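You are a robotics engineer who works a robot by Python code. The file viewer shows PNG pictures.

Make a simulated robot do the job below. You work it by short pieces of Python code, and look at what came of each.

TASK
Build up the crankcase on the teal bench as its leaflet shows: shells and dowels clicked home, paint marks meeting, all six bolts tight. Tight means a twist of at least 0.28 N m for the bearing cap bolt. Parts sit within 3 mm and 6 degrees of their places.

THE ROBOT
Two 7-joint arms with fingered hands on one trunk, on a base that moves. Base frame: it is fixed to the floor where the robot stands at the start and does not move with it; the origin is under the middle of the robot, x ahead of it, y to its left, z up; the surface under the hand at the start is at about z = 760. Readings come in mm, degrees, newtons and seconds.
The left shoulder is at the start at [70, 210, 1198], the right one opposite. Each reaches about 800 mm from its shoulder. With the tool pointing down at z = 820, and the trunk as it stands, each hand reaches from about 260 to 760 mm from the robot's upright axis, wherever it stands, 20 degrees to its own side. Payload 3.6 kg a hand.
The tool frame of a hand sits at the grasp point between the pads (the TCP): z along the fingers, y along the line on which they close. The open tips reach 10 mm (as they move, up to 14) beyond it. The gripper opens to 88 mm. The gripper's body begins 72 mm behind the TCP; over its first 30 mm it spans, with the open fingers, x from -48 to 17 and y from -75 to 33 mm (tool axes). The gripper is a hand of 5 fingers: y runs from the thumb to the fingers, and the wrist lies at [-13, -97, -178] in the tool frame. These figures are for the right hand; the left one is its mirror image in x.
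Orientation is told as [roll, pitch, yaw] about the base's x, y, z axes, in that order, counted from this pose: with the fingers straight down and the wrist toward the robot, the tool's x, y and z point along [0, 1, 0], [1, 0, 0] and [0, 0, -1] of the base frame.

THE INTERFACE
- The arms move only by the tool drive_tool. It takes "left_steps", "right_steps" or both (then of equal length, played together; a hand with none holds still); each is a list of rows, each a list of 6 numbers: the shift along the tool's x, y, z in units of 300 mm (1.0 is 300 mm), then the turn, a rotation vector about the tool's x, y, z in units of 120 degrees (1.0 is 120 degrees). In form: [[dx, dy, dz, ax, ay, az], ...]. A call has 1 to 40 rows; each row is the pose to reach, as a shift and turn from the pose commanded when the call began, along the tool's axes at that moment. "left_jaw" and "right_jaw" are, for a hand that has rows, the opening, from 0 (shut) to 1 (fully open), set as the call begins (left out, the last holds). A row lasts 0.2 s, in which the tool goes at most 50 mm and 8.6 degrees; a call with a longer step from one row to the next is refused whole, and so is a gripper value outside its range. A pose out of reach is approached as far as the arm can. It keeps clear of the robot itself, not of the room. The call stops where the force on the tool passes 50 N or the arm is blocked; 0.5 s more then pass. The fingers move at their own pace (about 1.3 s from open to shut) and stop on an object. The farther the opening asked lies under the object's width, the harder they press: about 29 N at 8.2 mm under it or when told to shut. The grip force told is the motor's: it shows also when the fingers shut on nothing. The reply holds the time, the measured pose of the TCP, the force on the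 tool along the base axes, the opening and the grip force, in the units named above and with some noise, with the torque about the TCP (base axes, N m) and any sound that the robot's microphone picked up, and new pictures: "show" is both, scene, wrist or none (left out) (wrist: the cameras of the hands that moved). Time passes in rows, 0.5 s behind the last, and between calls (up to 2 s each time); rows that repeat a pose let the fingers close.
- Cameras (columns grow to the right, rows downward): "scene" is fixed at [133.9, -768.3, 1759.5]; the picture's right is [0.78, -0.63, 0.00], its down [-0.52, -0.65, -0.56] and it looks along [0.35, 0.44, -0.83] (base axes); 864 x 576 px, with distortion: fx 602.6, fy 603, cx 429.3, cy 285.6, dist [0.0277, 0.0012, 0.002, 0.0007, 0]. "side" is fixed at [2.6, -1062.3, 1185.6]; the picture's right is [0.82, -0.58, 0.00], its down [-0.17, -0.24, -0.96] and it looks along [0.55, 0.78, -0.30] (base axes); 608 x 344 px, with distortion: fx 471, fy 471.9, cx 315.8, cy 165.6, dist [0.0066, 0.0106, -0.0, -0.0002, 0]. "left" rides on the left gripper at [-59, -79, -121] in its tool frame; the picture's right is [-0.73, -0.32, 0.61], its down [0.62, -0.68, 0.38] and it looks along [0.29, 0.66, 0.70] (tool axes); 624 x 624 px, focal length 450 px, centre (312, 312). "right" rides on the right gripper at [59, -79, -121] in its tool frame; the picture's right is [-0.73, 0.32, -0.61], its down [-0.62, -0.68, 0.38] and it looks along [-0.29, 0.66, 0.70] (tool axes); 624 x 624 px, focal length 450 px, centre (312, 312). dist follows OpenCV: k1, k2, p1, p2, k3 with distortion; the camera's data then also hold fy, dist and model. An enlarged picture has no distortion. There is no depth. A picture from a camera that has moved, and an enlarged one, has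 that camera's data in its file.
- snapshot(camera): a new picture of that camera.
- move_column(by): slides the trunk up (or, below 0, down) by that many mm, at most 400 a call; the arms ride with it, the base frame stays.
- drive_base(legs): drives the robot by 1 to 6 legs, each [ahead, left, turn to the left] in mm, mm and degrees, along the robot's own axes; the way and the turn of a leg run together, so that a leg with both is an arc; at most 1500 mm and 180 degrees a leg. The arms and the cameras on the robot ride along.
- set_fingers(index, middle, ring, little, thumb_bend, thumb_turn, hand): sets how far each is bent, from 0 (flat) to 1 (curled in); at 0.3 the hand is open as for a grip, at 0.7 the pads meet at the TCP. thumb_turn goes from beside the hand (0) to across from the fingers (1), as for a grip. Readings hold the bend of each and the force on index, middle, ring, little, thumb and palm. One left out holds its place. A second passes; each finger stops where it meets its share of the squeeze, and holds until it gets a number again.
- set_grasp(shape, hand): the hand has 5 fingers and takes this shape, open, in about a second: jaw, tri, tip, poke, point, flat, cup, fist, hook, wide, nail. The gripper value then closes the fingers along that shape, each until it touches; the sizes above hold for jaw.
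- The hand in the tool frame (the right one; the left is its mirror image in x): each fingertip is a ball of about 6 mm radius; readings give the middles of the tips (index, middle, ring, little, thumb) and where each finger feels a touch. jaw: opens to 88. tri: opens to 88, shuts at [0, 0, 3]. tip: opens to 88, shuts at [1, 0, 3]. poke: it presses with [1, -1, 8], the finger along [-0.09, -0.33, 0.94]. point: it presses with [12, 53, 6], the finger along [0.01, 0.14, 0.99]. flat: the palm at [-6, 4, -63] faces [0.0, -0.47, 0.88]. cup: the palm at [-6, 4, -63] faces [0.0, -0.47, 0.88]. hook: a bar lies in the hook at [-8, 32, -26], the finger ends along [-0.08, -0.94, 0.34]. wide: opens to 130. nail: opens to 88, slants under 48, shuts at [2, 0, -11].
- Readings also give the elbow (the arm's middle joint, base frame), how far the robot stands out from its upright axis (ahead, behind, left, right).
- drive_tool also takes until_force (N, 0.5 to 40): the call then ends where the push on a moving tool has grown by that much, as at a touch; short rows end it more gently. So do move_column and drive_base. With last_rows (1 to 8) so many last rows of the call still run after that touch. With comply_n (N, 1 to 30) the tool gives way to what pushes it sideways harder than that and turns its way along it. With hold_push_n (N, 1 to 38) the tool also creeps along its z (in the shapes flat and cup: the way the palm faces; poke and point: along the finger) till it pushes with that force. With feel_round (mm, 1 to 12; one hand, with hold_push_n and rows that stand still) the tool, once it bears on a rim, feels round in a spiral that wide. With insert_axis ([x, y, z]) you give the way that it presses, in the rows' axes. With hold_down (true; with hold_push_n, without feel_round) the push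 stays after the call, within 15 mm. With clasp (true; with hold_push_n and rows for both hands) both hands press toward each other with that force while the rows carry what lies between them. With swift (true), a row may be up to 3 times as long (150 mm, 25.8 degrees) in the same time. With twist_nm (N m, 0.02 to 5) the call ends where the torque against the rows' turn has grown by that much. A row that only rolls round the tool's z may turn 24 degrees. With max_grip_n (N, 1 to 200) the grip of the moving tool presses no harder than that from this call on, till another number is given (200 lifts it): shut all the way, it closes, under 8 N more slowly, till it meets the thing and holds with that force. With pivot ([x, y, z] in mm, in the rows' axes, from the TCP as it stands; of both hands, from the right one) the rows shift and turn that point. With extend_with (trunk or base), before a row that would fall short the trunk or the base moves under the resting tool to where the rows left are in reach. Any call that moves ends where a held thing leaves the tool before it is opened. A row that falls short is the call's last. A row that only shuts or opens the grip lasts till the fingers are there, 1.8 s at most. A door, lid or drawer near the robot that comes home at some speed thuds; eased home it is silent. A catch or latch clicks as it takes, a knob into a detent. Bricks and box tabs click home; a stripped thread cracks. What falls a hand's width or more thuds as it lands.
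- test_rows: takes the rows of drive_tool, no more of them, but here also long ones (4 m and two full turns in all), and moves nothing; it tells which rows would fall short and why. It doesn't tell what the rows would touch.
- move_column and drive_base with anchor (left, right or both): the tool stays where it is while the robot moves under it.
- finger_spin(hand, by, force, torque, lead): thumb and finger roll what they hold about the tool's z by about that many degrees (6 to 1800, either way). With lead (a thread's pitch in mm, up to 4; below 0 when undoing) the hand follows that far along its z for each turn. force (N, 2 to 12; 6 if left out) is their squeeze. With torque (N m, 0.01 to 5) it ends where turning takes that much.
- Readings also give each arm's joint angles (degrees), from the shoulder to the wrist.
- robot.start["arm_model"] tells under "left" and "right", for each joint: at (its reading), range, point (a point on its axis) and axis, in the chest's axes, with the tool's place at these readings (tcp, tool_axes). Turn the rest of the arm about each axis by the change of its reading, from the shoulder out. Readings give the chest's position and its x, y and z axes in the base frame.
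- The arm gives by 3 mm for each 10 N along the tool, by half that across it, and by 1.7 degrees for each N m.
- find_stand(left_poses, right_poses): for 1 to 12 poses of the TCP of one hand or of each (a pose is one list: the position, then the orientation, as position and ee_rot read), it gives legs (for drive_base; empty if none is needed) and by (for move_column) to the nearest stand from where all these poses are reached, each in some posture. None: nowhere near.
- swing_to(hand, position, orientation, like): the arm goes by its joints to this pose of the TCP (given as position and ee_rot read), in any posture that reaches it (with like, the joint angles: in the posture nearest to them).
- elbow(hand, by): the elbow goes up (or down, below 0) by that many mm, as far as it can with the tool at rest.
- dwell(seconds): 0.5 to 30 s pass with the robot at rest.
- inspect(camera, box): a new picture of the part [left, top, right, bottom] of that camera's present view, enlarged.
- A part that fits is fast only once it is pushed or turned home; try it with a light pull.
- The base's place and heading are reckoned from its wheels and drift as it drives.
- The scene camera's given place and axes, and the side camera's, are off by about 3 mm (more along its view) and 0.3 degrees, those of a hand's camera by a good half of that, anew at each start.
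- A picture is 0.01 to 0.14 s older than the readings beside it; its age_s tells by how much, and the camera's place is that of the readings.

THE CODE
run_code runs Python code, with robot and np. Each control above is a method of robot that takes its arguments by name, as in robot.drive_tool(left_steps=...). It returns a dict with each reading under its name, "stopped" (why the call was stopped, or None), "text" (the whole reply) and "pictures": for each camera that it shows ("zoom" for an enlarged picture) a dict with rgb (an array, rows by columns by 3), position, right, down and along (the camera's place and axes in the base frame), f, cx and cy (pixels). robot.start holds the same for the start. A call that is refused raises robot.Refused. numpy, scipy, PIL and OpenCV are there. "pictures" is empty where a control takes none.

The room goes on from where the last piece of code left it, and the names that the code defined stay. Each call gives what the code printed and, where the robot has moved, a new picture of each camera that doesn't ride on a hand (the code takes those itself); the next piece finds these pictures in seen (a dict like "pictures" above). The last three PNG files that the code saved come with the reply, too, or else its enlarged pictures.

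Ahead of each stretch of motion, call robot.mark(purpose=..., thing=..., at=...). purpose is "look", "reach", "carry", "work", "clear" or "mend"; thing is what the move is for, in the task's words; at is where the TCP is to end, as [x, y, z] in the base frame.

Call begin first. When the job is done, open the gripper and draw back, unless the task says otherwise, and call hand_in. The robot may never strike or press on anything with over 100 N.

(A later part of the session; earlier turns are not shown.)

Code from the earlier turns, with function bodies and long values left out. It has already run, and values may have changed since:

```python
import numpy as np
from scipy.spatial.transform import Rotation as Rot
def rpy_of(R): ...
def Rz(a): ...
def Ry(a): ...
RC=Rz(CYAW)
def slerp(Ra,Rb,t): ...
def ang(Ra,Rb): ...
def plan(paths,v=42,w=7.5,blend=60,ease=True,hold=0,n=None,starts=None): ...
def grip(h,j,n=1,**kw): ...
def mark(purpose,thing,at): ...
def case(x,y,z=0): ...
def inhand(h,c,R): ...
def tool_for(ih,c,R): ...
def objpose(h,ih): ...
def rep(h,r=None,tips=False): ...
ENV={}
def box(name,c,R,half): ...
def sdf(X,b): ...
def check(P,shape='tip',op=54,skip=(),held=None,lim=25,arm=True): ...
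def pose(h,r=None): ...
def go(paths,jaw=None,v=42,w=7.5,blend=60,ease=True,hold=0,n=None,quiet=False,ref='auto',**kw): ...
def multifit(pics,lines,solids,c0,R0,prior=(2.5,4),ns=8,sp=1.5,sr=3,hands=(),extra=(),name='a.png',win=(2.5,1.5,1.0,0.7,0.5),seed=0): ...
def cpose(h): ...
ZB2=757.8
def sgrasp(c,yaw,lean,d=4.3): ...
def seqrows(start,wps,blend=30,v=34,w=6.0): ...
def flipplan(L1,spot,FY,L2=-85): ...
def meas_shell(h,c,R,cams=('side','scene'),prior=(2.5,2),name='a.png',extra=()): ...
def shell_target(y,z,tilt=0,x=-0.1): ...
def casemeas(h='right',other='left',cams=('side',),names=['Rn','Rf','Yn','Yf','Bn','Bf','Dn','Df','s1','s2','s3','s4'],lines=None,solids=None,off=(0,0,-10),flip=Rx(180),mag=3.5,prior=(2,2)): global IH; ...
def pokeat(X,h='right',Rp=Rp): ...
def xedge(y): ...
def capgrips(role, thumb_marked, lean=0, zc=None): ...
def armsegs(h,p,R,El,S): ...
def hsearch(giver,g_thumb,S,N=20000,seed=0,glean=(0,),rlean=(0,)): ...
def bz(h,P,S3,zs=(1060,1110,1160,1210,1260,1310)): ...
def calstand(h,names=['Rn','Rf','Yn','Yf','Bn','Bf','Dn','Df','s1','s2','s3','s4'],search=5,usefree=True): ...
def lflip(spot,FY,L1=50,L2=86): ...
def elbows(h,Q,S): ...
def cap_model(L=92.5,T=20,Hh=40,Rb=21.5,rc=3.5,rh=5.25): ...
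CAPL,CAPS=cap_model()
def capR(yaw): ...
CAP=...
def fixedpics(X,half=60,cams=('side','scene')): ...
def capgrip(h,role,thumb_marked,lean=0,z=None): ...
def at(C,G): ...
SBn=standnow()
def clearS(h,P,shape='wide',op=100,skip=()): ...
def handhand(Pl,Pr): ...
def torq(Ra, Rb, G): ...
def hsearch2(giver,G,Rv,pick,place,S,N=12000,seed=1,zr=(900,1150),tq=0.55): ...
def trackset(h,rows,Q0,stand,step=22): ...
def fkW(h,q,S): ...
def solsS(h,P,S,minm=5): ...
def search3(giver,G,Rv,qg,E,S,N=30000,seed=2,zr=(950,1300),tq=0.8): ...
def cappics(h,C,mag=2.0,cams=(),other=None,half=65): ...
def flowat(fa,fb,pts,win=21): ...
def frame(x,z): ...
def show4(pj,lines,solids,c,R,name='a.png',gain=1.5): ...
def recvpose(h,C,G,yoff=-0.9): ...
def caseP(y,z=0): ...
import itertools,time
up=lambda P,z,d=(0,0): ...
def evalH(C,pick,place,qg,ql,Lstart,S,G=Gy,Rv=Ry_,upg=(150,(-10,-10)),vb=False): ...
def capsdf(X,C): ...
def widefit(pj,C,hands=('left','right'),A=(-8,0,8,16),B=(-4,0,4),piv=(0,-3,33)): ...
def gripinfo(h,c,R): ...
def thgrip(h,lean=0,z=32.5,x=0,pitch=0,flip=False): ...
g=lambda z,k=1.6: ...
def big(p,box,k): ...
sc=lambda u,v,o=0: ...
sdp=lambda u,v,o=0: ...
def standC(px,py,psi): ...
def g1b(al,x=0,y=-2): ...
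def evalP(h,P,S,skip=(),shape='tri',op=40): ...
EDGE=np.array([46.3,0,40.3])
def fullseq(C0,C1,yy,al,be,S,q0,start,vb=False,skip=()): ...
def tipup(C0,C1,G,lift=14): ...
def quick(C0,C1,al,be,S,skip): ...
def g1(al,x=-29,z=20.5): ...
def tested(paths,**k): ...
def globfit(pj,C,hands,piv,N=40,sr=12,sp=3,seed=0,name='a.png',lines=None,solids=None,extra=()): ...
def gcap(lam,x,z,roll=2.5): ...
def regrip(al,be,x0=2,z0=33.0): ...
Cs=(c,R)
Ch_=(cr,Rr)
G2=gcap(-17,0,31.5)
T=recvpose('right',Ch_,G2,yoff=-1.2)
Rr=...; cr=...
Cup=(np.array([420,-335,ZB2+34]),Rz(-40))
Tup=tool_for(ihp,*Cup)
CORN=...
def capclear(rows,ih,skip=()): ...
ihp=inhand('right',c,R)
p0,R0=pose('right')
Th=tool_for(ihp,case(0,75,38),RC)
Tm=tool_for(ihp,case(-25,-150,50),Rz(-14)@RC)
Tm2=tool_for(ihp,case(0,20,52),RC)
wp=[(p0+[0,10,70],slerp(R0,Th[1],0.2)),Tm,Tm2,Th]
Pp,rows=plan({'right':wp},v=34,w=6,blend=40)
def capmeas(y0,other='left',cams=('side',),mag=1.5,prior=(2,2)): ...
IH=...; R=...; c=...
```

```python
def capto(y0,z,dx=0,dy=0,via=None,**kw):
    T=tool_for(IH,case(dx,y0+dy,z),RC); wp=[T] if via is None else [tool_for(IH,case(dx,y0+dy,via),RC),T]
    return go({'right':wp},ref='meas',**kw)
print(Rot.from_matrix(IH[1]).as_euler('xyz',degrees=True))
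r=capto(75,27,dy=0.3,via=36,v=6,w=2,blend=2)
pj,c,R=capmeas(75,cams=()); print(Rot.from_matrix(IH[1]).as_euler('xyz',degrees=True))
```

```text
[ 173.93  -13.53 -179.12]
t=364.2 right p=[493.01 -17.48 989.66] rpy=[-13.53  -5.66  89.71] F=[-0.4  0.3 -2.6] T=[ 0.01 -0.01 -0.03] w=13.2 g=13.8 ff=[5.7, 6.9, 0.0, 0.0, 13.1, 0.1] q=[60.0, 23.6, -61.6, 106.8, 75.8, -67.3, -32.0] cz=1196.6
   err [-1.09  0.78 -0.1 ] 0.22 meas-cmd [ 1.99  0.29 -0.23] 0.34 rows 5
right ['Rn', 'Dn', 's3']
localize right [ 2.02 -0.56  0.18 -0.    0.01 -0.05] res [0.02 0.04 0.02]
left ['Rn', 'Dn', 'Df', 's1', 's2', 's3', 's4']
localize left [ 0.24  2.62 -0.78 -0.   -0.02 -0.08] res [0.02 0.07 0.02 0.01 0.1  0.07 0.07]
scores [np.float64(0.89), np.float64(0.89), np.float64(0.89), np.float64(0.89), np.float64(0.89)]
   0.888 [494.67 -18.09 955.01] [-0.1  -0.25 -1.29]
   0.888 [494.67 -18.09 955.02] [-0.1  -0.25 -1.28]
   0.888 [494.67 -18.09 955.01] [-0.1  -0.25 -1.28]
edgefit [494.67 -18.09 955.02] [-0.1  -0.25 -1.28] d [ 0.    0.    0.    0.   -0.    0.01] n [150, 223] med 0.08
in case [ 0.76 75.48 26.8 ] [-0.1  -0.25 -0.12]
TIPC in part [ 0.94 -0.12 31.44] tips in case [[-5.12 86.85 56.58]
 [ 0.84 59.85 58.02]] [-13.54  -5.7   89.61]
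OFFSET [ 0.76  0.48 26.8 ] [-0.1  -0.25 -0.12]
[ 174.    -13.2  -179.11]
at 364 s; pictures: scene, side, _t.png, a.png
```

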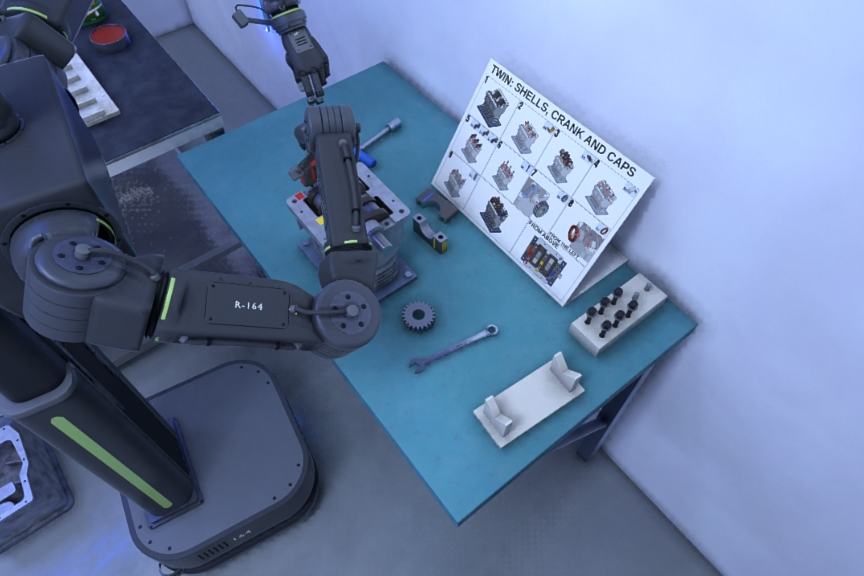

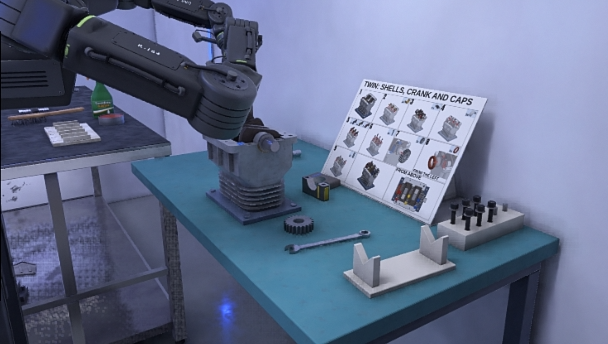

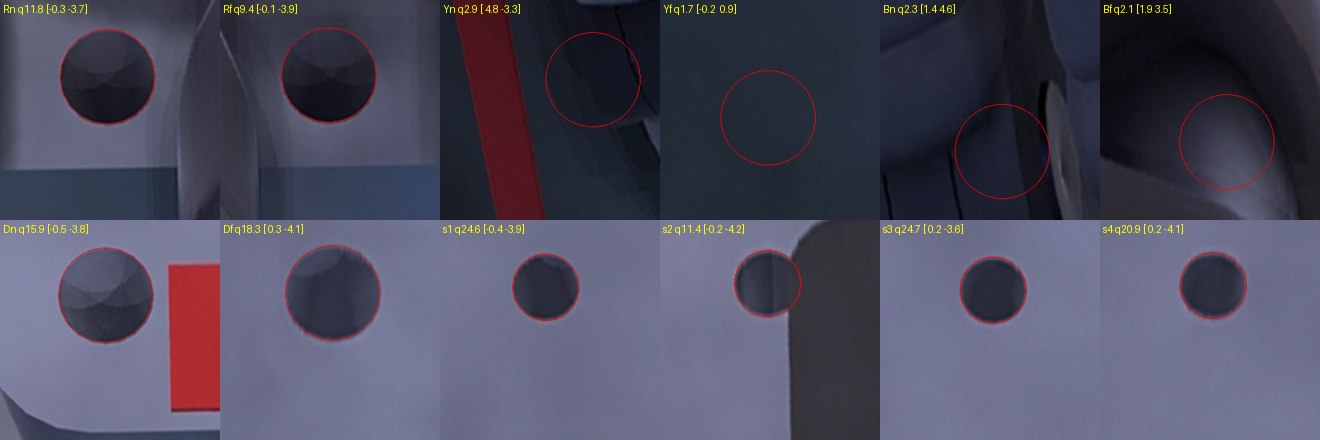

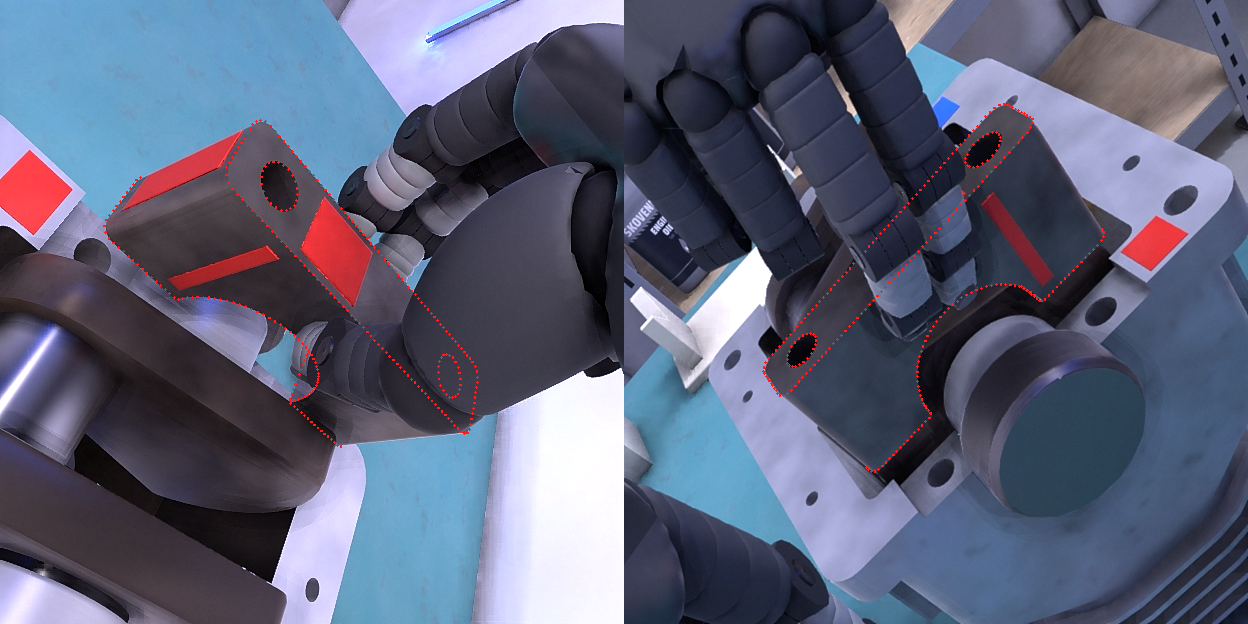

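```python
r=capto(75,6.5,via=24,v=7,w=2,blend=2,until_force=3)
pj,c,R=capmeas(75,cams=()); print(Rot.from_matrix(IH[1]).as_euler('xyz',degrees=True))
```

```text
t=365.8 right p=[491.86 -19.04 970.2 ] rpy=[-13.54  -5.64  89.67] F=[-0.2  0.3 -3.9] T=[0.02 0.01 0.  ] w=13.1 g=14.2 ff=[5.5, 7.4, 0.0, 0.0, 13.4, 0.0] q=[57.8, 24.1, -62.5, 106.6, 74.4, -65.6, -33.3] cz=1196.6
   err [-2.24 -0.44  0.9 ] 0.31 meas-cmd [ 1.47 -0.79  0.61] 0.61 rows 5
right ['Yn', 'Dn', 's3']
localize right [ 0.91  0.34 -0.74  0.02 -0.06 -0.01] res [0.07 0.07 0.04]
left ['Dn', 'Df', 's1', 's2', 's3', 's4']
localize left [ 0.13  2.57 -0.75  0.01 -0.03 -0.06] res [0.07 0.02 0.01 0.08 0.05 0.06]
scores [np.float64(0.87), np.float64(0.87), np.float64(0.87), np.float64(0.87), np.float64(0.77)]
   0.871 [493.27 -18.97 935.5 ] [-0.49 -0.12 -0.3 ]
   0.869 [493.27 -18.97 935.5 ] [-0.49 -0.13 -0.29]
   0.868 [493.25 -18.99 935.5 ] [-0.51 -0.12 -0.29]
edgefit [493.27 -18.98 935.5 ] [-0.51 -0.14 -0.28] d [ 0.   -0.    0.01 -0.01 -0.01  0.02] n [111, 193] med 0.07
in case [-0.62 74.57  7.29] [-0.51 -0.14  0.88]
TIPC in part [ 0.57 -0.21 31.31] tips in case [[-6.8  86.07 36.93]
 [ 0.56 59.08 38.51]] [-13.56  -5.68  89.6 ]
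OFFSET [-0.62 -0.43  7.29] [-0.51 -0.14  0.88]
[173.84 -13.44 179.86]
at 366 s; pictures: scene, side, _t.png, a.png
```

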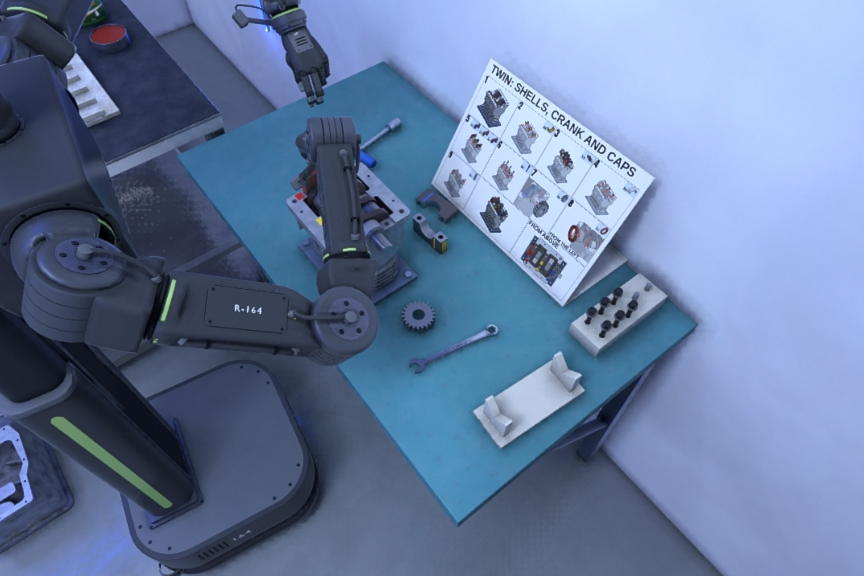

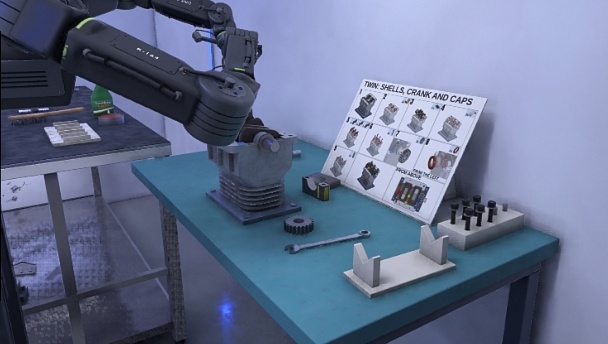

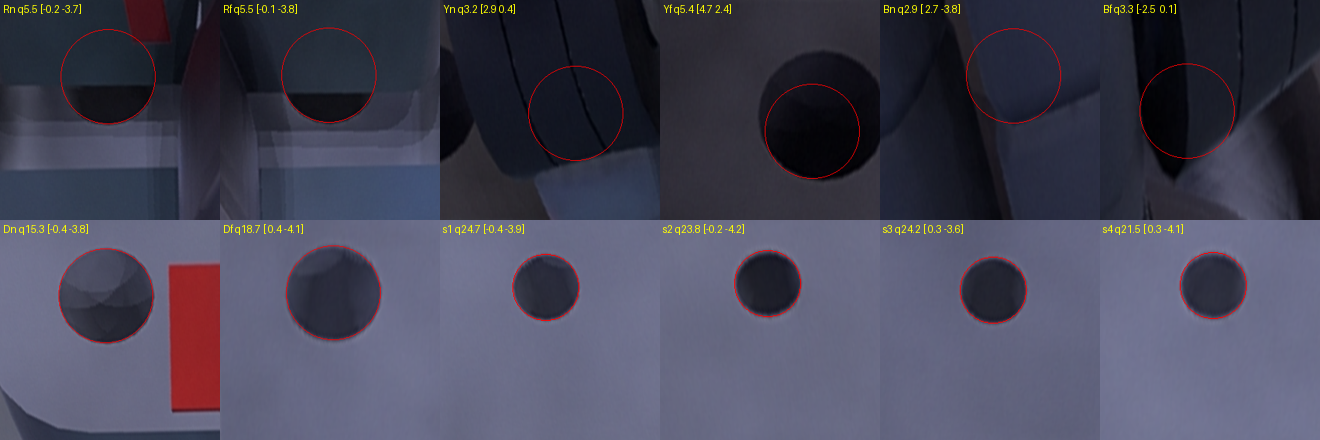

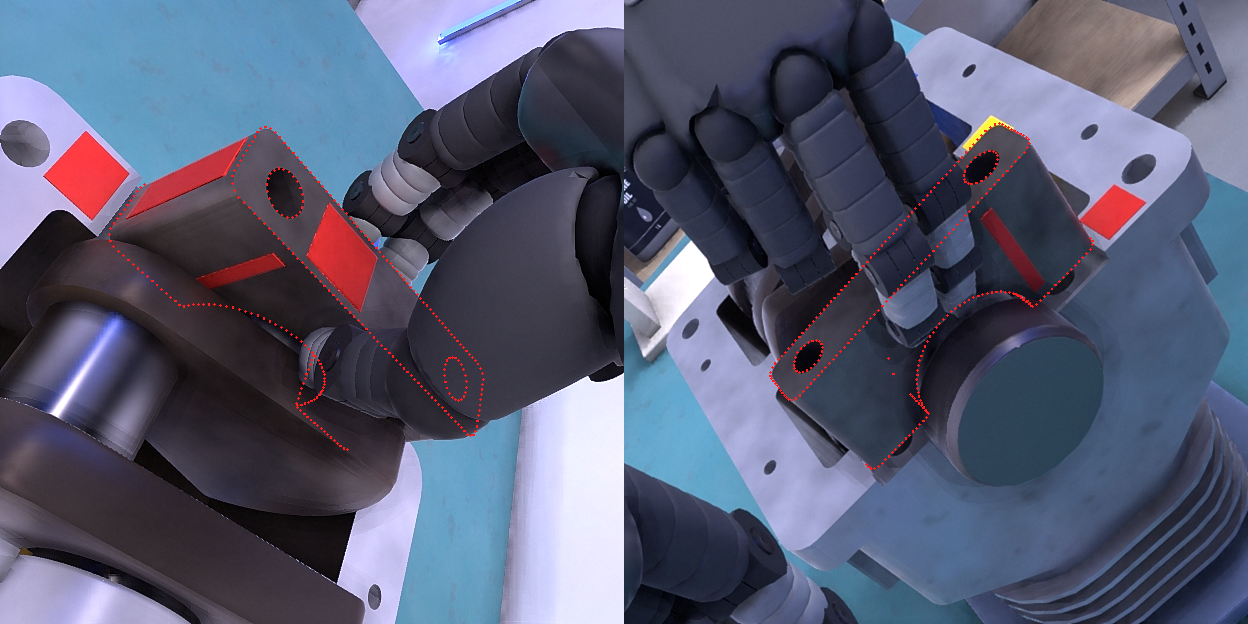

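```python
r=capto(75,0.5,via=5.5,v=2.2,w=1,blend=1,until_force=5)
pj,c,R=capmeas(75,cams=()); print(Rot.from_matrix(IH[1]).as_euler('xyz',degrees=True),r.get('right_touch'))
```

```text
t=367.3 right p=[491.91 -19.26 968.25] rpy=[-13.28  -6.37  89.06] F=[-0.6  0.1 -2.3] T=[-0.03 -0.02  0.01] w=13.1 g=14.1 ff=[5.6, 7.7, 0.0, 0.0, 15.0, 0.0] q=[57.4, 24.2, -62.3, 106.4, 74.5, -65.1, -33.2] cz=1196.5
   >> stopped in row 5 (right hand): the force on the tool changed by as much as was asked; the commanded pose now lies on the row's line, as far along as the tool got
   err [-1.81 -0.55  5.09] 0.44 meas-cmd [ 0.86 -1.16  5.46] 0.22 rows 6
right ['Dn', 's3']
localize right [ 1.5   0.98 -0.09  0.01  0.02 -0.02] res [0.02 0.01]
left ['Dn', 'Df', 's1', 's2', 's3', 's4']
localize left [ 0.18  2.63 -0.89  0.   -0.03 -0.06] res [0.05 0.01 0.01 0.07 0.05 0.06]
scores [np.float64(0.85), np.float64(0.85), np.float64(0.85), np.float64(0.85), np.float64(0.85)]
   0.848 [494.4  -18.99 933.98] [-0.43  0.18 -0.21]
   0.848 [494.4  -18.99 933.98] [-0.43  0.18 -0.21]
   0.848 [494.41 -18.99 933.98] [-0.44  0.18 -0.21]
edgefit [494.41 -18.99 933.98] [-0.44  0.18 -0.21] d [ 0. -0.  0. -0.  0.  0.] n [107, 188] med 0.07
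in case [ 0.51 74.58  5.77] [-0.44  0.18  0.95]
TIPC in part [ 0.46 -0.21 31.29] tips in case [[-5.5  86.13 35.57]
 [ 1.6  59.05 36.77]] [-13.3   -6.43  89.04]
OFFSET [ 0.51 -0.42  5.77] [-0.44  0.18  0.95]
[173.31 -13.57 179.25] [[7.2, 7.9, 3.3], [-7.6, 7.7, 2.9], None, None, [-0.5, -13.2, 1.5]]
at 367 s; pictures: scene, side, _t.png, a.png
```

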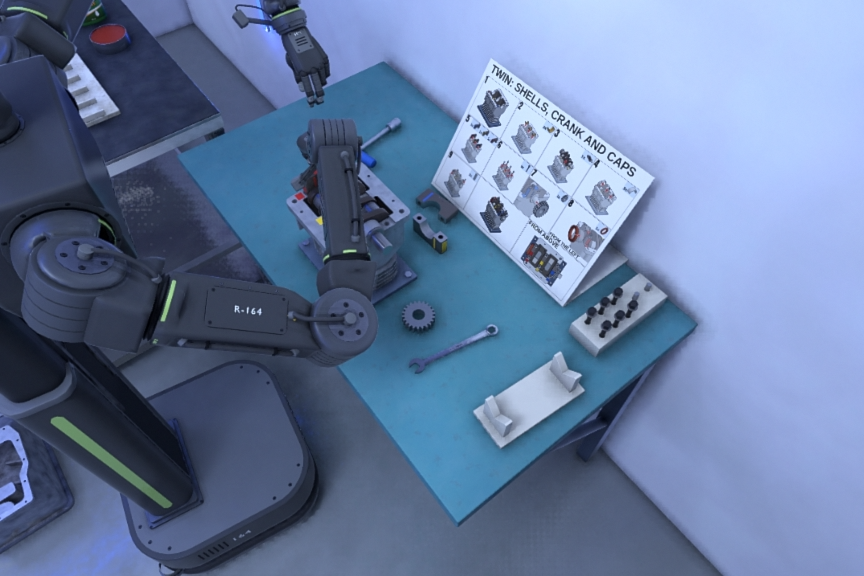

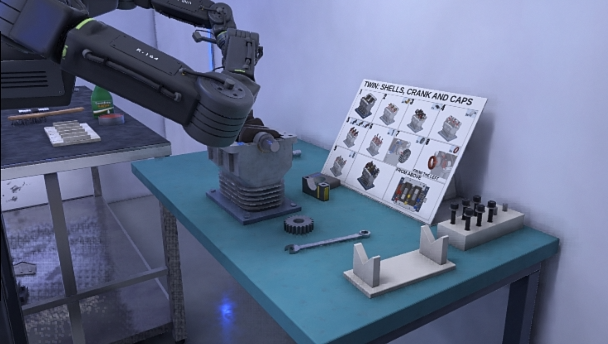

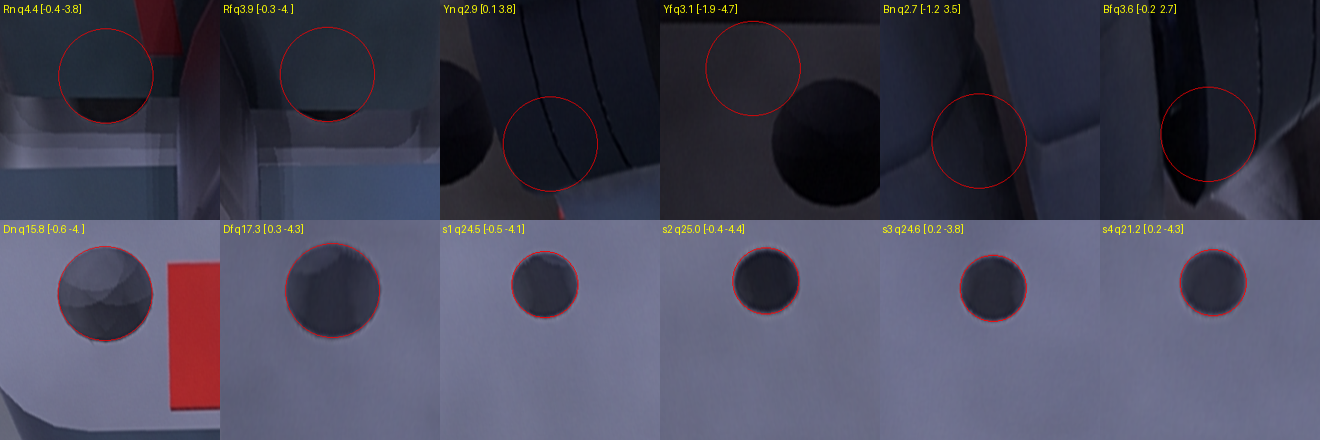

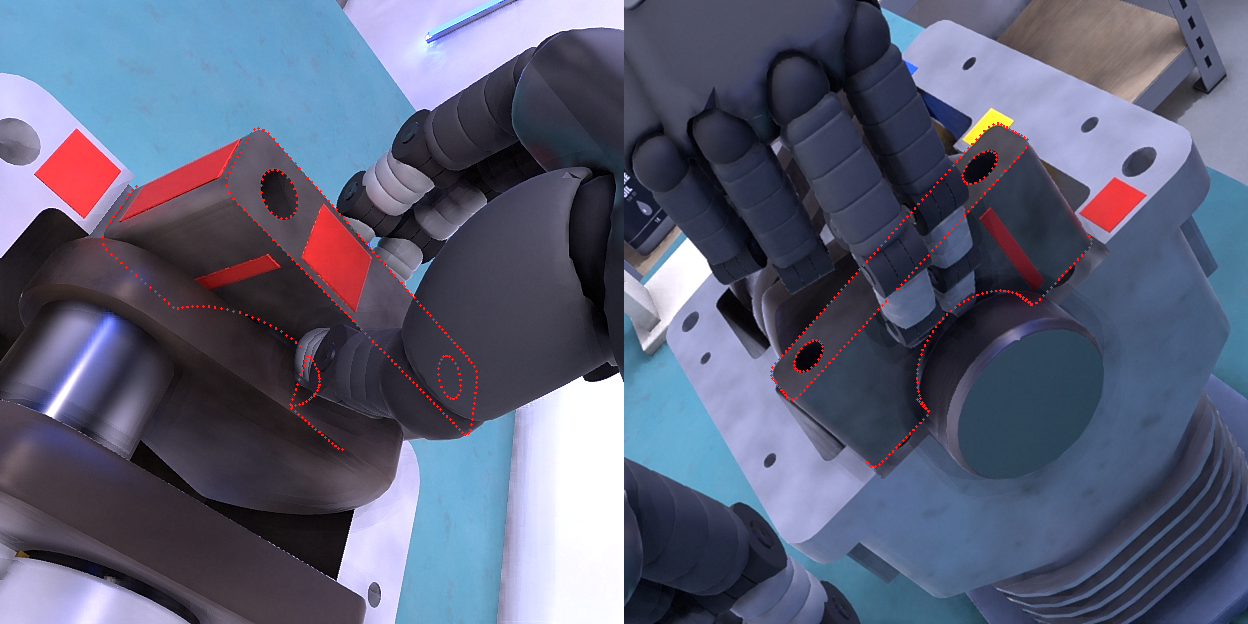

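```python
r=capto(75,6.1,dx=-0.05,dy=0.05,n=2)
pj,c,R=capmeas(75,cams=())
```

```text
t=368.3 right p=[491.31 -18.57 968.57] rpy=[-13.46  -6.71  88.18] F=[-0.1  0.7 -1.9] T=[ 0.   -0.02 -0.03] w=12.6 g=14.2 ff=[6.1, 7.2, 0.0, 0.0, 15.1, 0.0] q=[57.0, 24.5, -62.3, 107.2, 73.4, -64.6, -31.8] cz=1196.6
   err [-2.25  0.11 -0.17] 0.18 meas-cmd [ 0.08  0.62 -0.02] 0.15 rows 2
right ['Yn', 'Dn', 's3']
localize right [ 1.56 -0.11 -0.06  0.01 -0.04 -0.07] res [0.05 0.04 0.03]
left ['Dn', 'Df', 's1', 's2', 's3', 's4']
localize left [ 0.23  2.61 -0.79  0.01 -0.02 -0.07] res [0.05 0.01 0.02 0.09 0.05 0.09]
scores [np.float64(0.82), np.float64(0.82), np.float64(0.82), np.float64(0.78), np.float64(0.62)]
   0.819 [492.89 -18.32 934.14] [1.6  0.35 0.55]
   0.819 [492.9  -18.31 934.14] [1.61 0.34 0.56]
   0.819 [492.9  -18.31 934.14] [1.61 0.34 0.56]
edgefit [492.9  -18.32 934.14] [1.6  0.35 0.56] d [ 0.01 -0.    0.   -0.   -0.    0.01] n [108, 192] med 0.07
in case [-1.   75.21  5.92] [1.6  0.35 1.72]
TIPC in part [ 0.86  0.43 31.4 ] tips in case [[-8.14 85.03 36.8 ]
 [ 0.03 59.38 35.66]] [-13.47  -6.67  88.08]
OFFSET [-1.    0.21  5.92] [1.6  0.35 1.72]
at 368 s; pictures: scene, side, _t.png, a.png
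```

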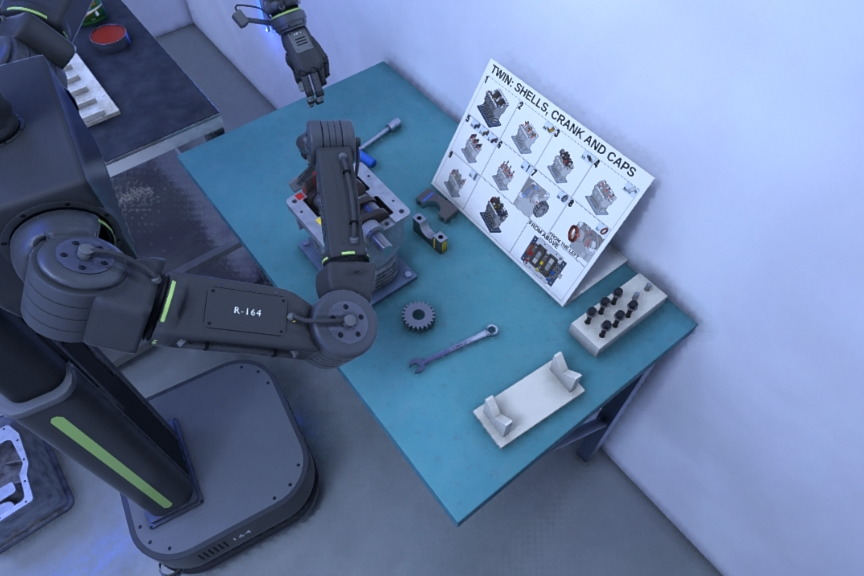

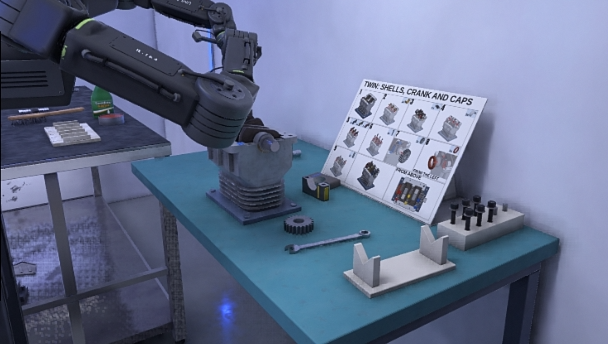

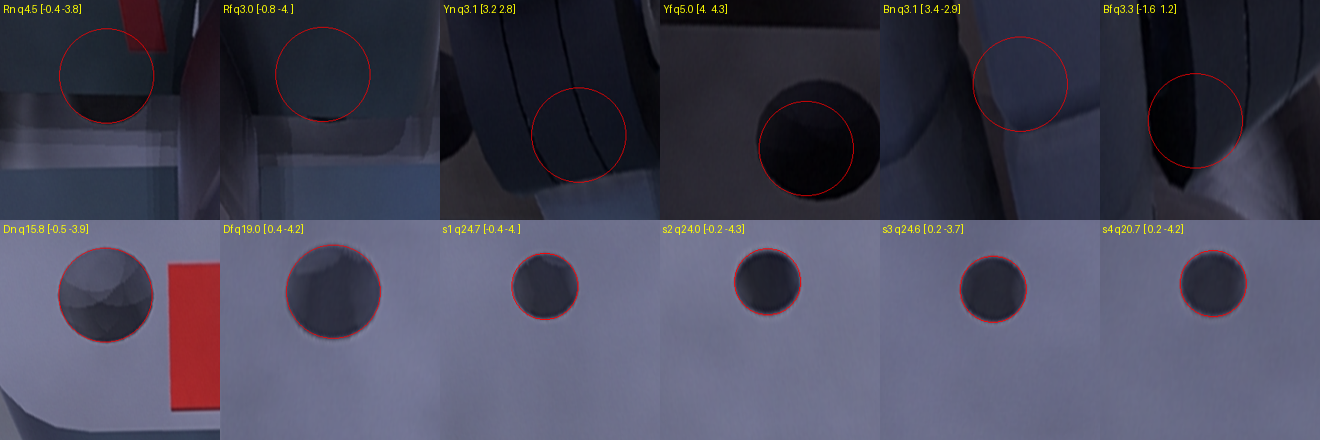

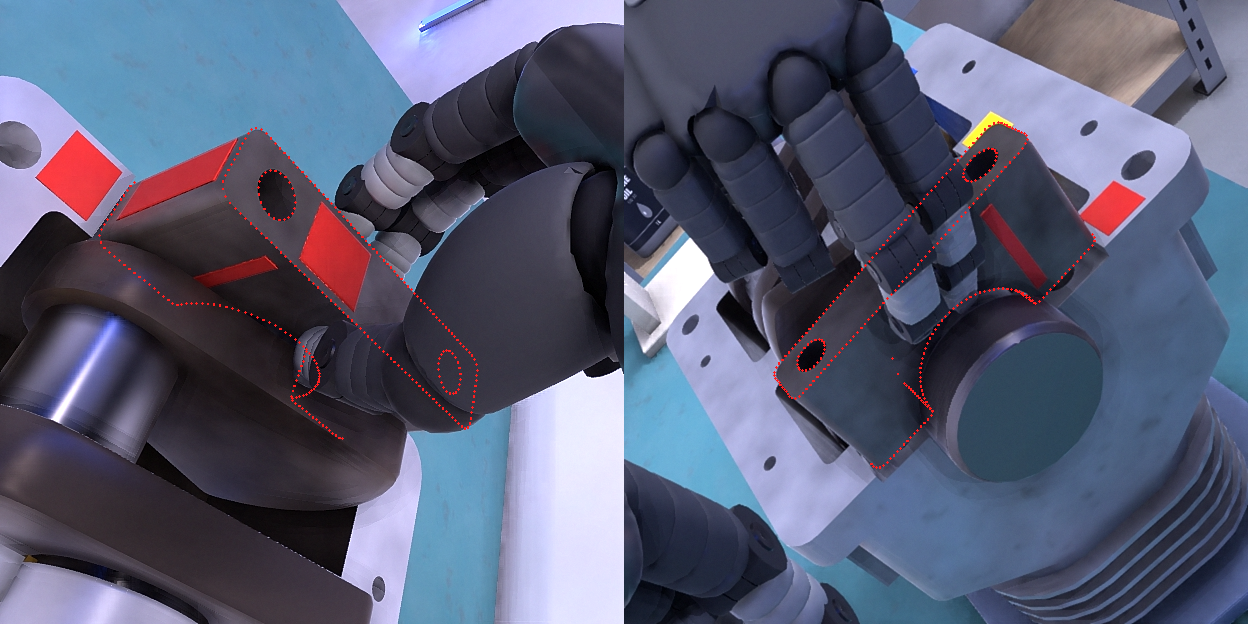

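```python
p0,R0=pose('right'); r=go({'right':[(p0+RC@np.array([0.55,-0.1,1.4]),Rz(0.3)@R0)]},n=2,ref='meas')
pj,c,R=capmeas(75,cams=())
```

```text
t=369.0 right p=[491.44 -18.72 969.91] rpy=[-13.52  -6.64  88.26] F=[ 0.   0.4 -4. ] T=[ 0.02  0.01 -0.02] w=13.4 g=14.1 ff=[5.6, 7.1, 0.0, 0.0, 13.5, 0.1] q=[57.1, 24.4, -62.2, 107.0, 73.5, -64.7, -31.9] cz=1196.6
   err [-2.32  0.09 -0.16] 0.14 meas-cmd [-0.38  0.26 -0.07] 0.25 rows 2
right ['Yn', 'Dn', 's3']
localize right [ 1.93  1.06 -0.66  0.03  0.04 -0.15] res [0.03 0.06 0.03]
left ['Dn', 'Df', 's1', 's2', 's3', 's4']
localize left [ 0.12  2.58 -0.8   0.   -0.04 -0.04] res [0.05 0.02 0.01 0.08 0.07 0.07]
scores [np.float64(0.85), np.float64(0.85), np.float64(0.85), np.float64(0.85), np.float64(0.69)]
   0.852 [492.63 -18.11 934.1 ] [ 1.52  0.81 -2.17]
   0.852 [492.63 -18.1  934.1 ] [ 1.53  0.81 -2.18]
   0.852 [492.63 -18.1  934.1 ] [ 1.52  0.81 -2.17]
edgefit [492.63 -18.11 934.1 ] [ 1.53  0.82 -2.18] d [-0.   -0.   -0.    0.    0.01 -0.01] n [110, 192] med 0.07
in case [-1.28 75.42  5.89] [ 1.53  0.82 -1.02]
TIPC in part [ 1.48  0.2  31.54] tips in case [[-5.21 86.87 36.85]
 [-0.18 59.55 35.67]] [-13.49  -6.7   88.11]
OFFSET [-1.28  0.42  5.89] [ 1.53  0.82 -1.02]
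at 369 s; pictures: scene, side, _t.png, a.png
```

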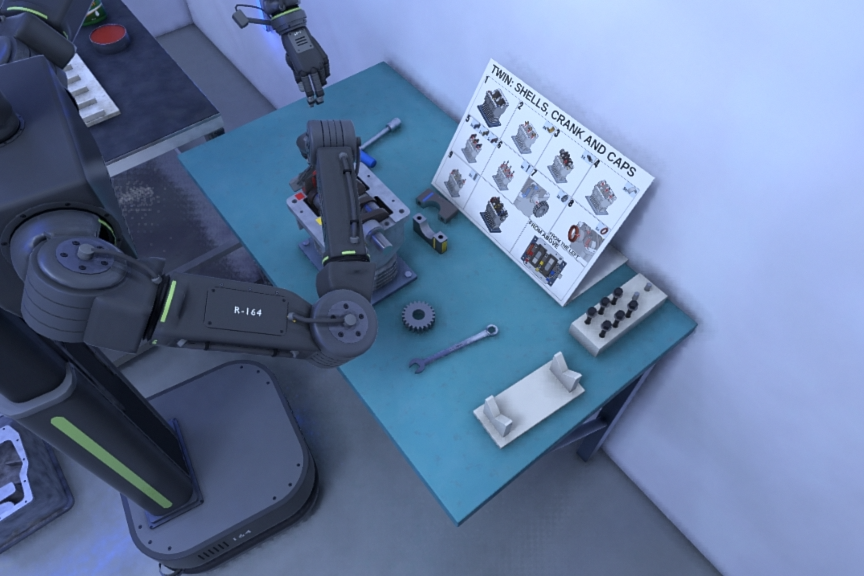

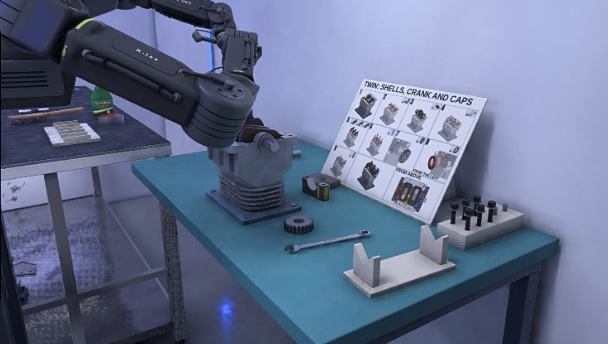

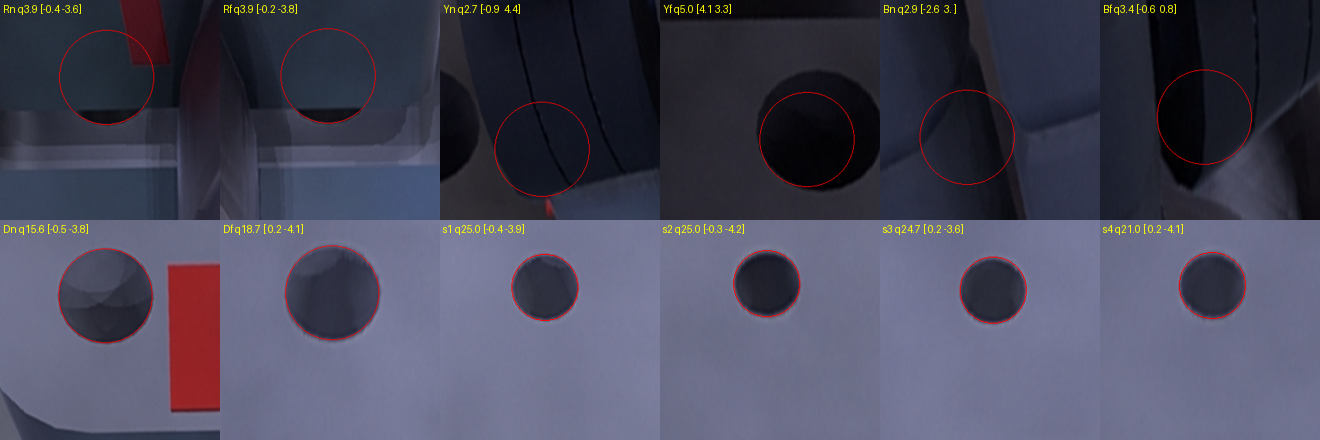

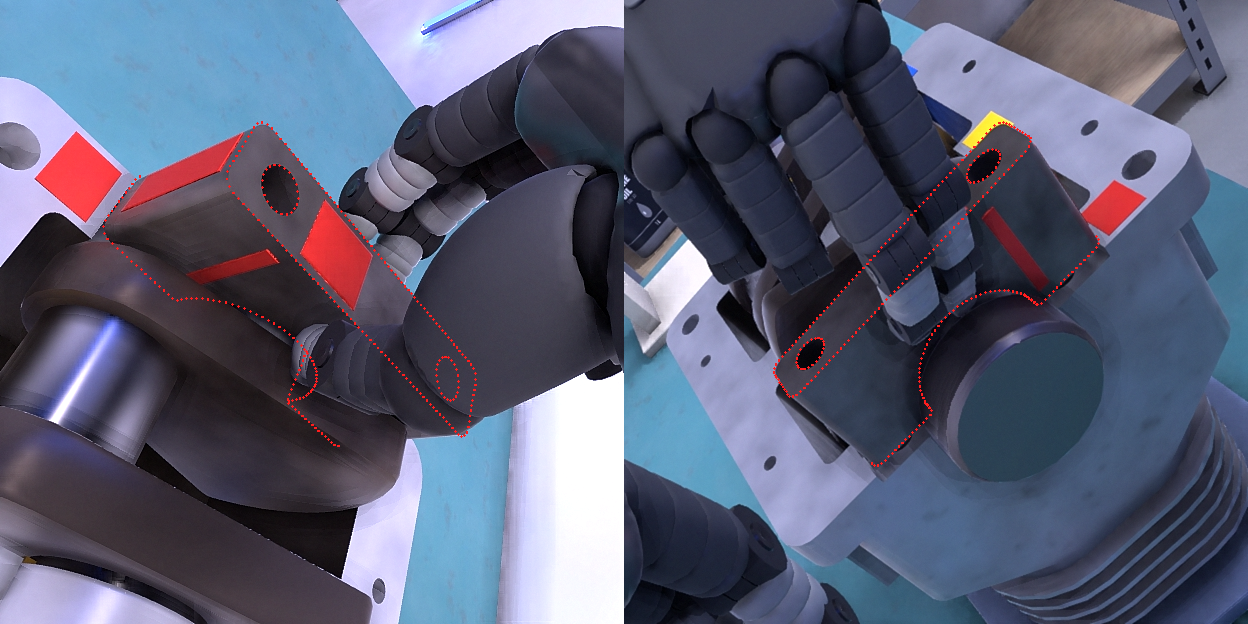

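```python
r=capto(75,6.3,dx=-0.1,dy=0.05,n=2)
pj,c,R=capmeas(75,cams=())
d=(c-case(0,75,0))@RC; e=Rot.from_matrix(RC.T@R).as_euler('xyz',degrees=True)
if abs(d[0])<0.75 and abs(d[1])<0.7 and abs(e[2])<1.2:
    mark('clear','red bearing cap',pose('right')[0]); r=grip('right',30/88)
    IH=inhand('right',case(0,75,0.3),RC); pj,c,R=capmeas(75,cams=(),prior=(2,2))
```

```text
t=369.7 right p=[492.65 -17.54 968.85] rpy=[-14.16  -5.23  89.47] F=[-0.7  0.9 -3.3] T=[0.   0.   0.01] w=13.4 g=14.1 ff=[5.8, 7.2, 0.1, 0.0, 13.4, 0.0] q=[58.0, 23.8, -62.9, 106.6, 73.3, -65.7, -32.7] cz=1196.6
   err [-1.85  0.67 -0.33] 0.3 meas-cmd [ 0.12  0.89 -1.56] 0.14 rows 2
right ['Dn', 's3']
localize right [ 1.93  0.03  0.15  0.01  0.04 -0.07] res [0.04 0.03]
left ['Dn', 'Df', 's1', 's2', 's3', 's4']
localize left [ 0.16  2.56 -0.7   0.01 -0.03 -0.06] res [0.07 0.02 0.01 0.08 0.05 0.06]
scores [np.float64(0.84), np.float64(0.84), np.float64(0.84), np.float64(0.84), np.float64(0.84)]
   0.844 [494.28 -18.07 934.56] [ 0.08 -0.06 -1.09]
   0.844 [494.29 -18.05 934.56] [ 0.09 -0.07 -1.06]
   0.844 [494.29 -18.06 934.56] [ 0.08 -0.07 -1.07]
edgefit [494.28 -18.09 934.55] [ 0.07 -0.04 -1.11] d [-0.   -0.02 -0.01 -0.01  0.02 -0.02] n [112, 186] med 0.07
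in case [ 0.37 75.48  6.34] [ 0.07 -0.04  0.05]
TIPC in part [ 1.44  0.12 31.57] tips in case [[-4.3  87.54 36.98]
 [ 1.28 60.31 36.55]] [-14.16  -5.27  89.33]
OFFSET [0.37 0.48 6.34] [ 0.07 -0.04  0.05]
t=371.4 right p=[492.12 -17.72 969.65] rpy=[-14.27  -5.14  89.48] F=[0.5 0.7 0.4] T=[0.01 0.01 0.  ] w=30.5 g=0.1 ff=[0.1, 0.0, 0.1, 0.0, 0.1, 0.0] q=[58.1, 23.7, -62.9, 106.6, 73.2, -65.7, -32.6] cz=1196.6
  tips [[7.6, 20.8, 4.3], [-7.0, 20.5, 3.4], [-20.6, -5.8, -47.8], [-31.3, -6.0, -53.0], [-0.3, -22.2, 2.1]] bend [0.56, 0.56, 0.96, 0.97, 0.56, 1.0]
   >> heard: snap
right ['Dn', 's3']
localize right [ 2.75  0.73  0.05  0.02  0.05 -0.08] res [0.04 0.03]
left ['Dn', 'Df', 's1', 's2', 's3', 's4']
localize left [ 0.09  2.56 -0.75  0.01 -0.03 -0.06] res [0.05 0.01 0.01 0.07 0.05 0.06]
scores [np.float64(0.89), np.float64(0.89), np.float64(0.89), np.float64(0.89), np.float64(0.57)]
   0.886 [493.89 -18.95 928.38] [ 0.1  -0.11 -1.32]
   0.886 [493.88 -18.9  928.38] [ 0.17 -0.11 -1.33]
   0.886 [493.89 -18.95 928.38] [ 0.1  -0.11 -1.33]
edgefit [493.89 -18.96 928.38] [ 0.09 -0.11 -1.33] d [-0.   -0.01 -0.   -0.01  0.01 -0.01] n [116, 158] med 0.06
in case [-0.   74.6   0.17] [ 0.09 -0.11 -0.17]
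TIPC in part [ 1.47  1.6  38.04] tips in case [[-5.87 97.45 37.16]
 [ 1.61 54.32 37.41]] [-14.27  -5.09  89.32]
OFFSET [-0.   -0.4   0.17] [ 0.09 -0.11 -0.17]
at 371 s; pictures: scene, side, _t.png, a.png
```

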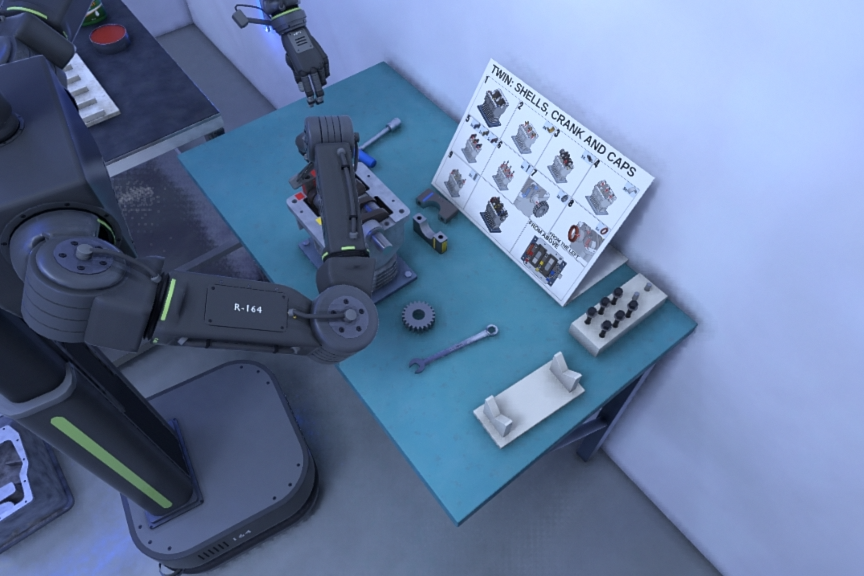

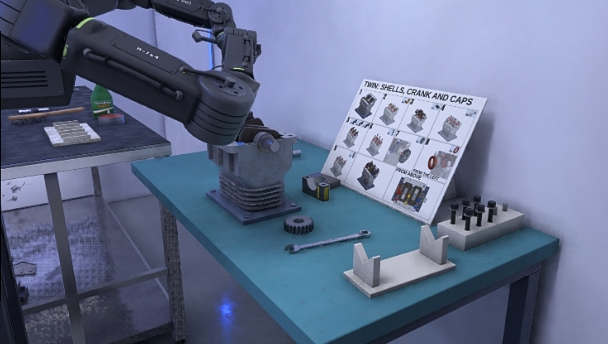

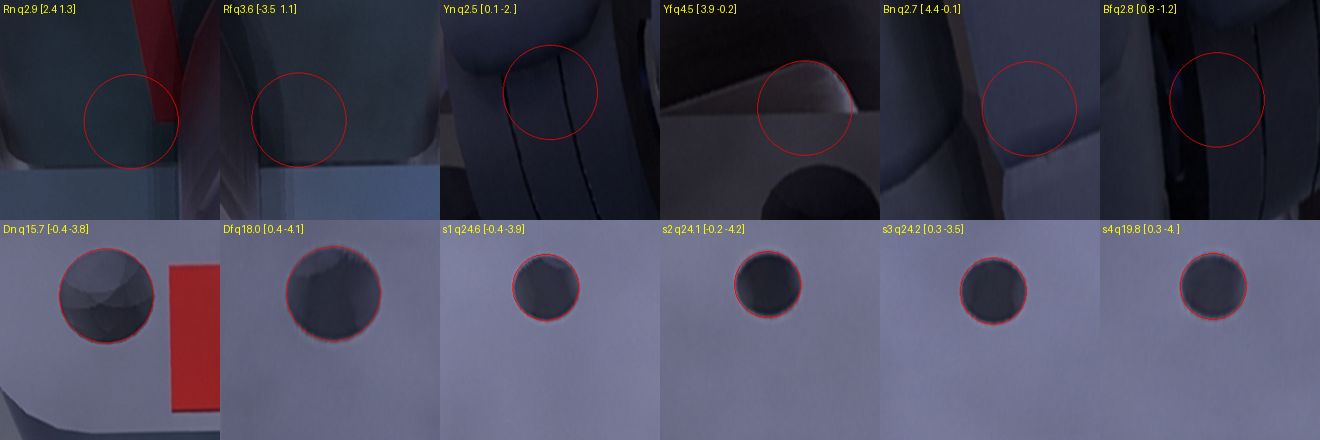

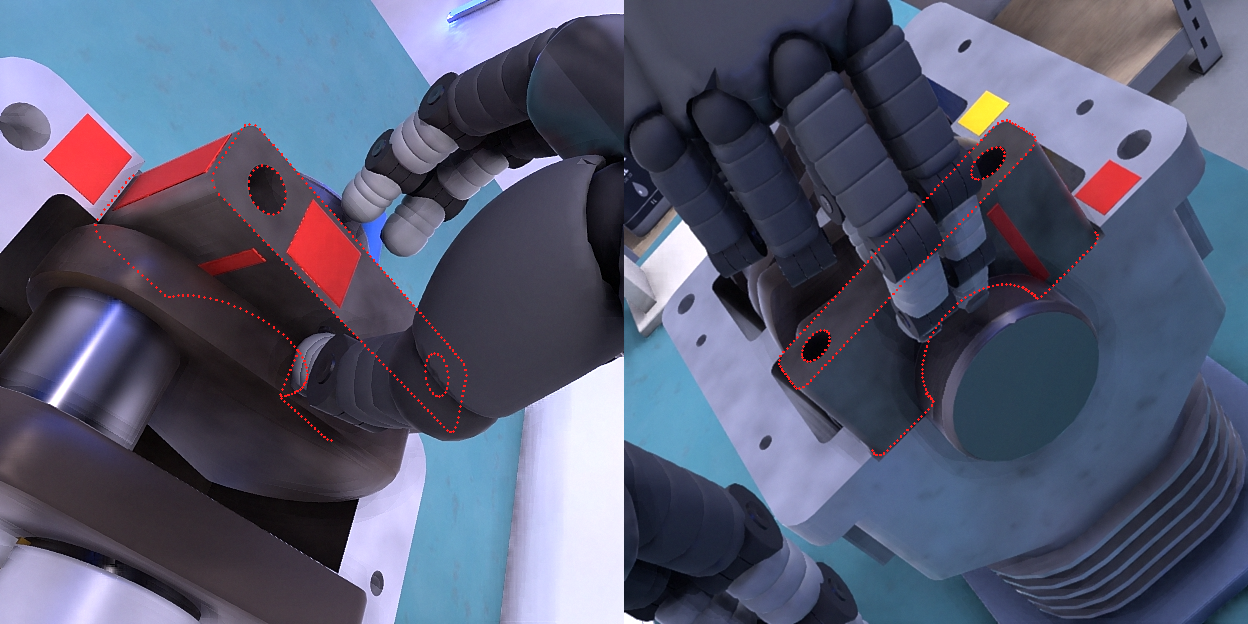

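```python
SEAT={'red':(c,R)}
box('capR',case(0,75,20),RC,(46.3,10.5,20.3))
def tipup2(C0,C1,drag,lift=9):
    e0=C0[0]+C0[1]@EDGE; e1=C1[0]+C1[1]@EDGE; m=-C0[1][:,0]; ed=e0+m*drag; out=[]
    dpsi=np.degrees(np.arctan2(C1[1][1,1],C1[1][0,1])-np.arctan2(C0[1][1,1],C0[1][0,1]))
    for th,ud,u,hh in((6,0.3,0,0.5),(18,0.65,0,1),(40,0.92,0,2.5),(60,1,0.25,lift),(80,1,0.75,lift),(90,1,1,lift*0.7)):
        R=Rz(dpsi*u)@C0[1]@Ry(-th); e=e0+m*drag*ud+(e1-ed)*u+[0,0,hh]; out.append((e-R@EDGE,R))
    return out
def quick2(C0,C1,al,be,S,skip,drag):
    G1=g1(al); Ps=[at(C,G1) for C in [C0]+tipup2(C0,C1,drag)]+[at(C1,G) for G in regrip(al,be,0,31.5)]
    E=np.array([evalP('right',P,S,skip,op=44) for P in Ps]); return E
res=[]; t0=time.time(); skip=('yelcap',); C0=CAP['yellow']
for zc in(1198,1140,1080):
    S=(SBn[0],SBn[1],SBn[2],zc)
    for px in range(630,721,20):
      for py in range(-400,-269,20):
        if min(float(sdf(np.array([[px,py,ZB2+6.]]),ENV[k])[0]) for k in ENV if k not in skip+('bench',))<30: continue
        for psi in(-40,-30,-20,-10,0):
            C1=standC(px,py,psi); e2=evalP('right',at(C1,gcap(-17,0,31.5)),S,skip,op=44)
            if e2[0]<10 or min(e2[1:])<6: continue
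            for al in(46,55):
                e=quick2(C0,C1,al,17,S,skip,(-94-py)-30).min(0); res.append((min(e),zc,px,py,psi,al,e.round().tolist()))
print(time.time()-t0)
for zc in(1198,1140,1080):
    for t in sorted([t for t in res if t[1]==zc],key=lambda t:-t[0])[:6]: print(t[1:])
```

```text
11.539777278900146
(1198, 630, -300, -30, 46, [5.0, -9.0, -8.0])
(1198, 630, -280, -30, 46, [4.0, -9.0, -9.0])
(1198, 650, -300, -20, 46, [11.0, -12.0, -7.0])
(1198, 650, -280, -20, 46, [10.0, -12.0, -9.0])
(1198, 630, -280, -20, 46, [8.0, -21.0, -6.0])
(1198, 630, -300, -20, 46, [8.0, -20.0, -37.0])
(1140, 690, -300, -20, 55, [16.0, 14.0, 20.0])
(1140, 690, -280, -20, 55, [14.0, 14.0, 13.0])
(1140, 670, -320, -30, 55, [11.0, 14.0, 26.0])
(1140, 670, -300, -30, 55, [9.0, 14.0, 18.0])
(1140, 670, -300, -20, 55, [13.0, 9.0, 19.0])
(1140, 670, -280, -20, 55, [13.0, 9.0, 11.0])
(1080, 710, -320, -20, 55, [15.0, 18.0, 28.0])
(1080, 710, -300, -20, 55, [14.0, 15.0, 17.0])
(1080, 690, -300, -20, 55, [12.0, 14.0, 21.0])
(1080, 690, -320, -20, 55, [14.0, 12.0, 21.0])
(1080, 690, -280, -20, 55, [11.0, 14.0, 14.0])
(1080, 690, -320, -20, 46, [10.0, 12.0, 11.0])
at 371 s; pictures: none, as the robot has not moved
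```

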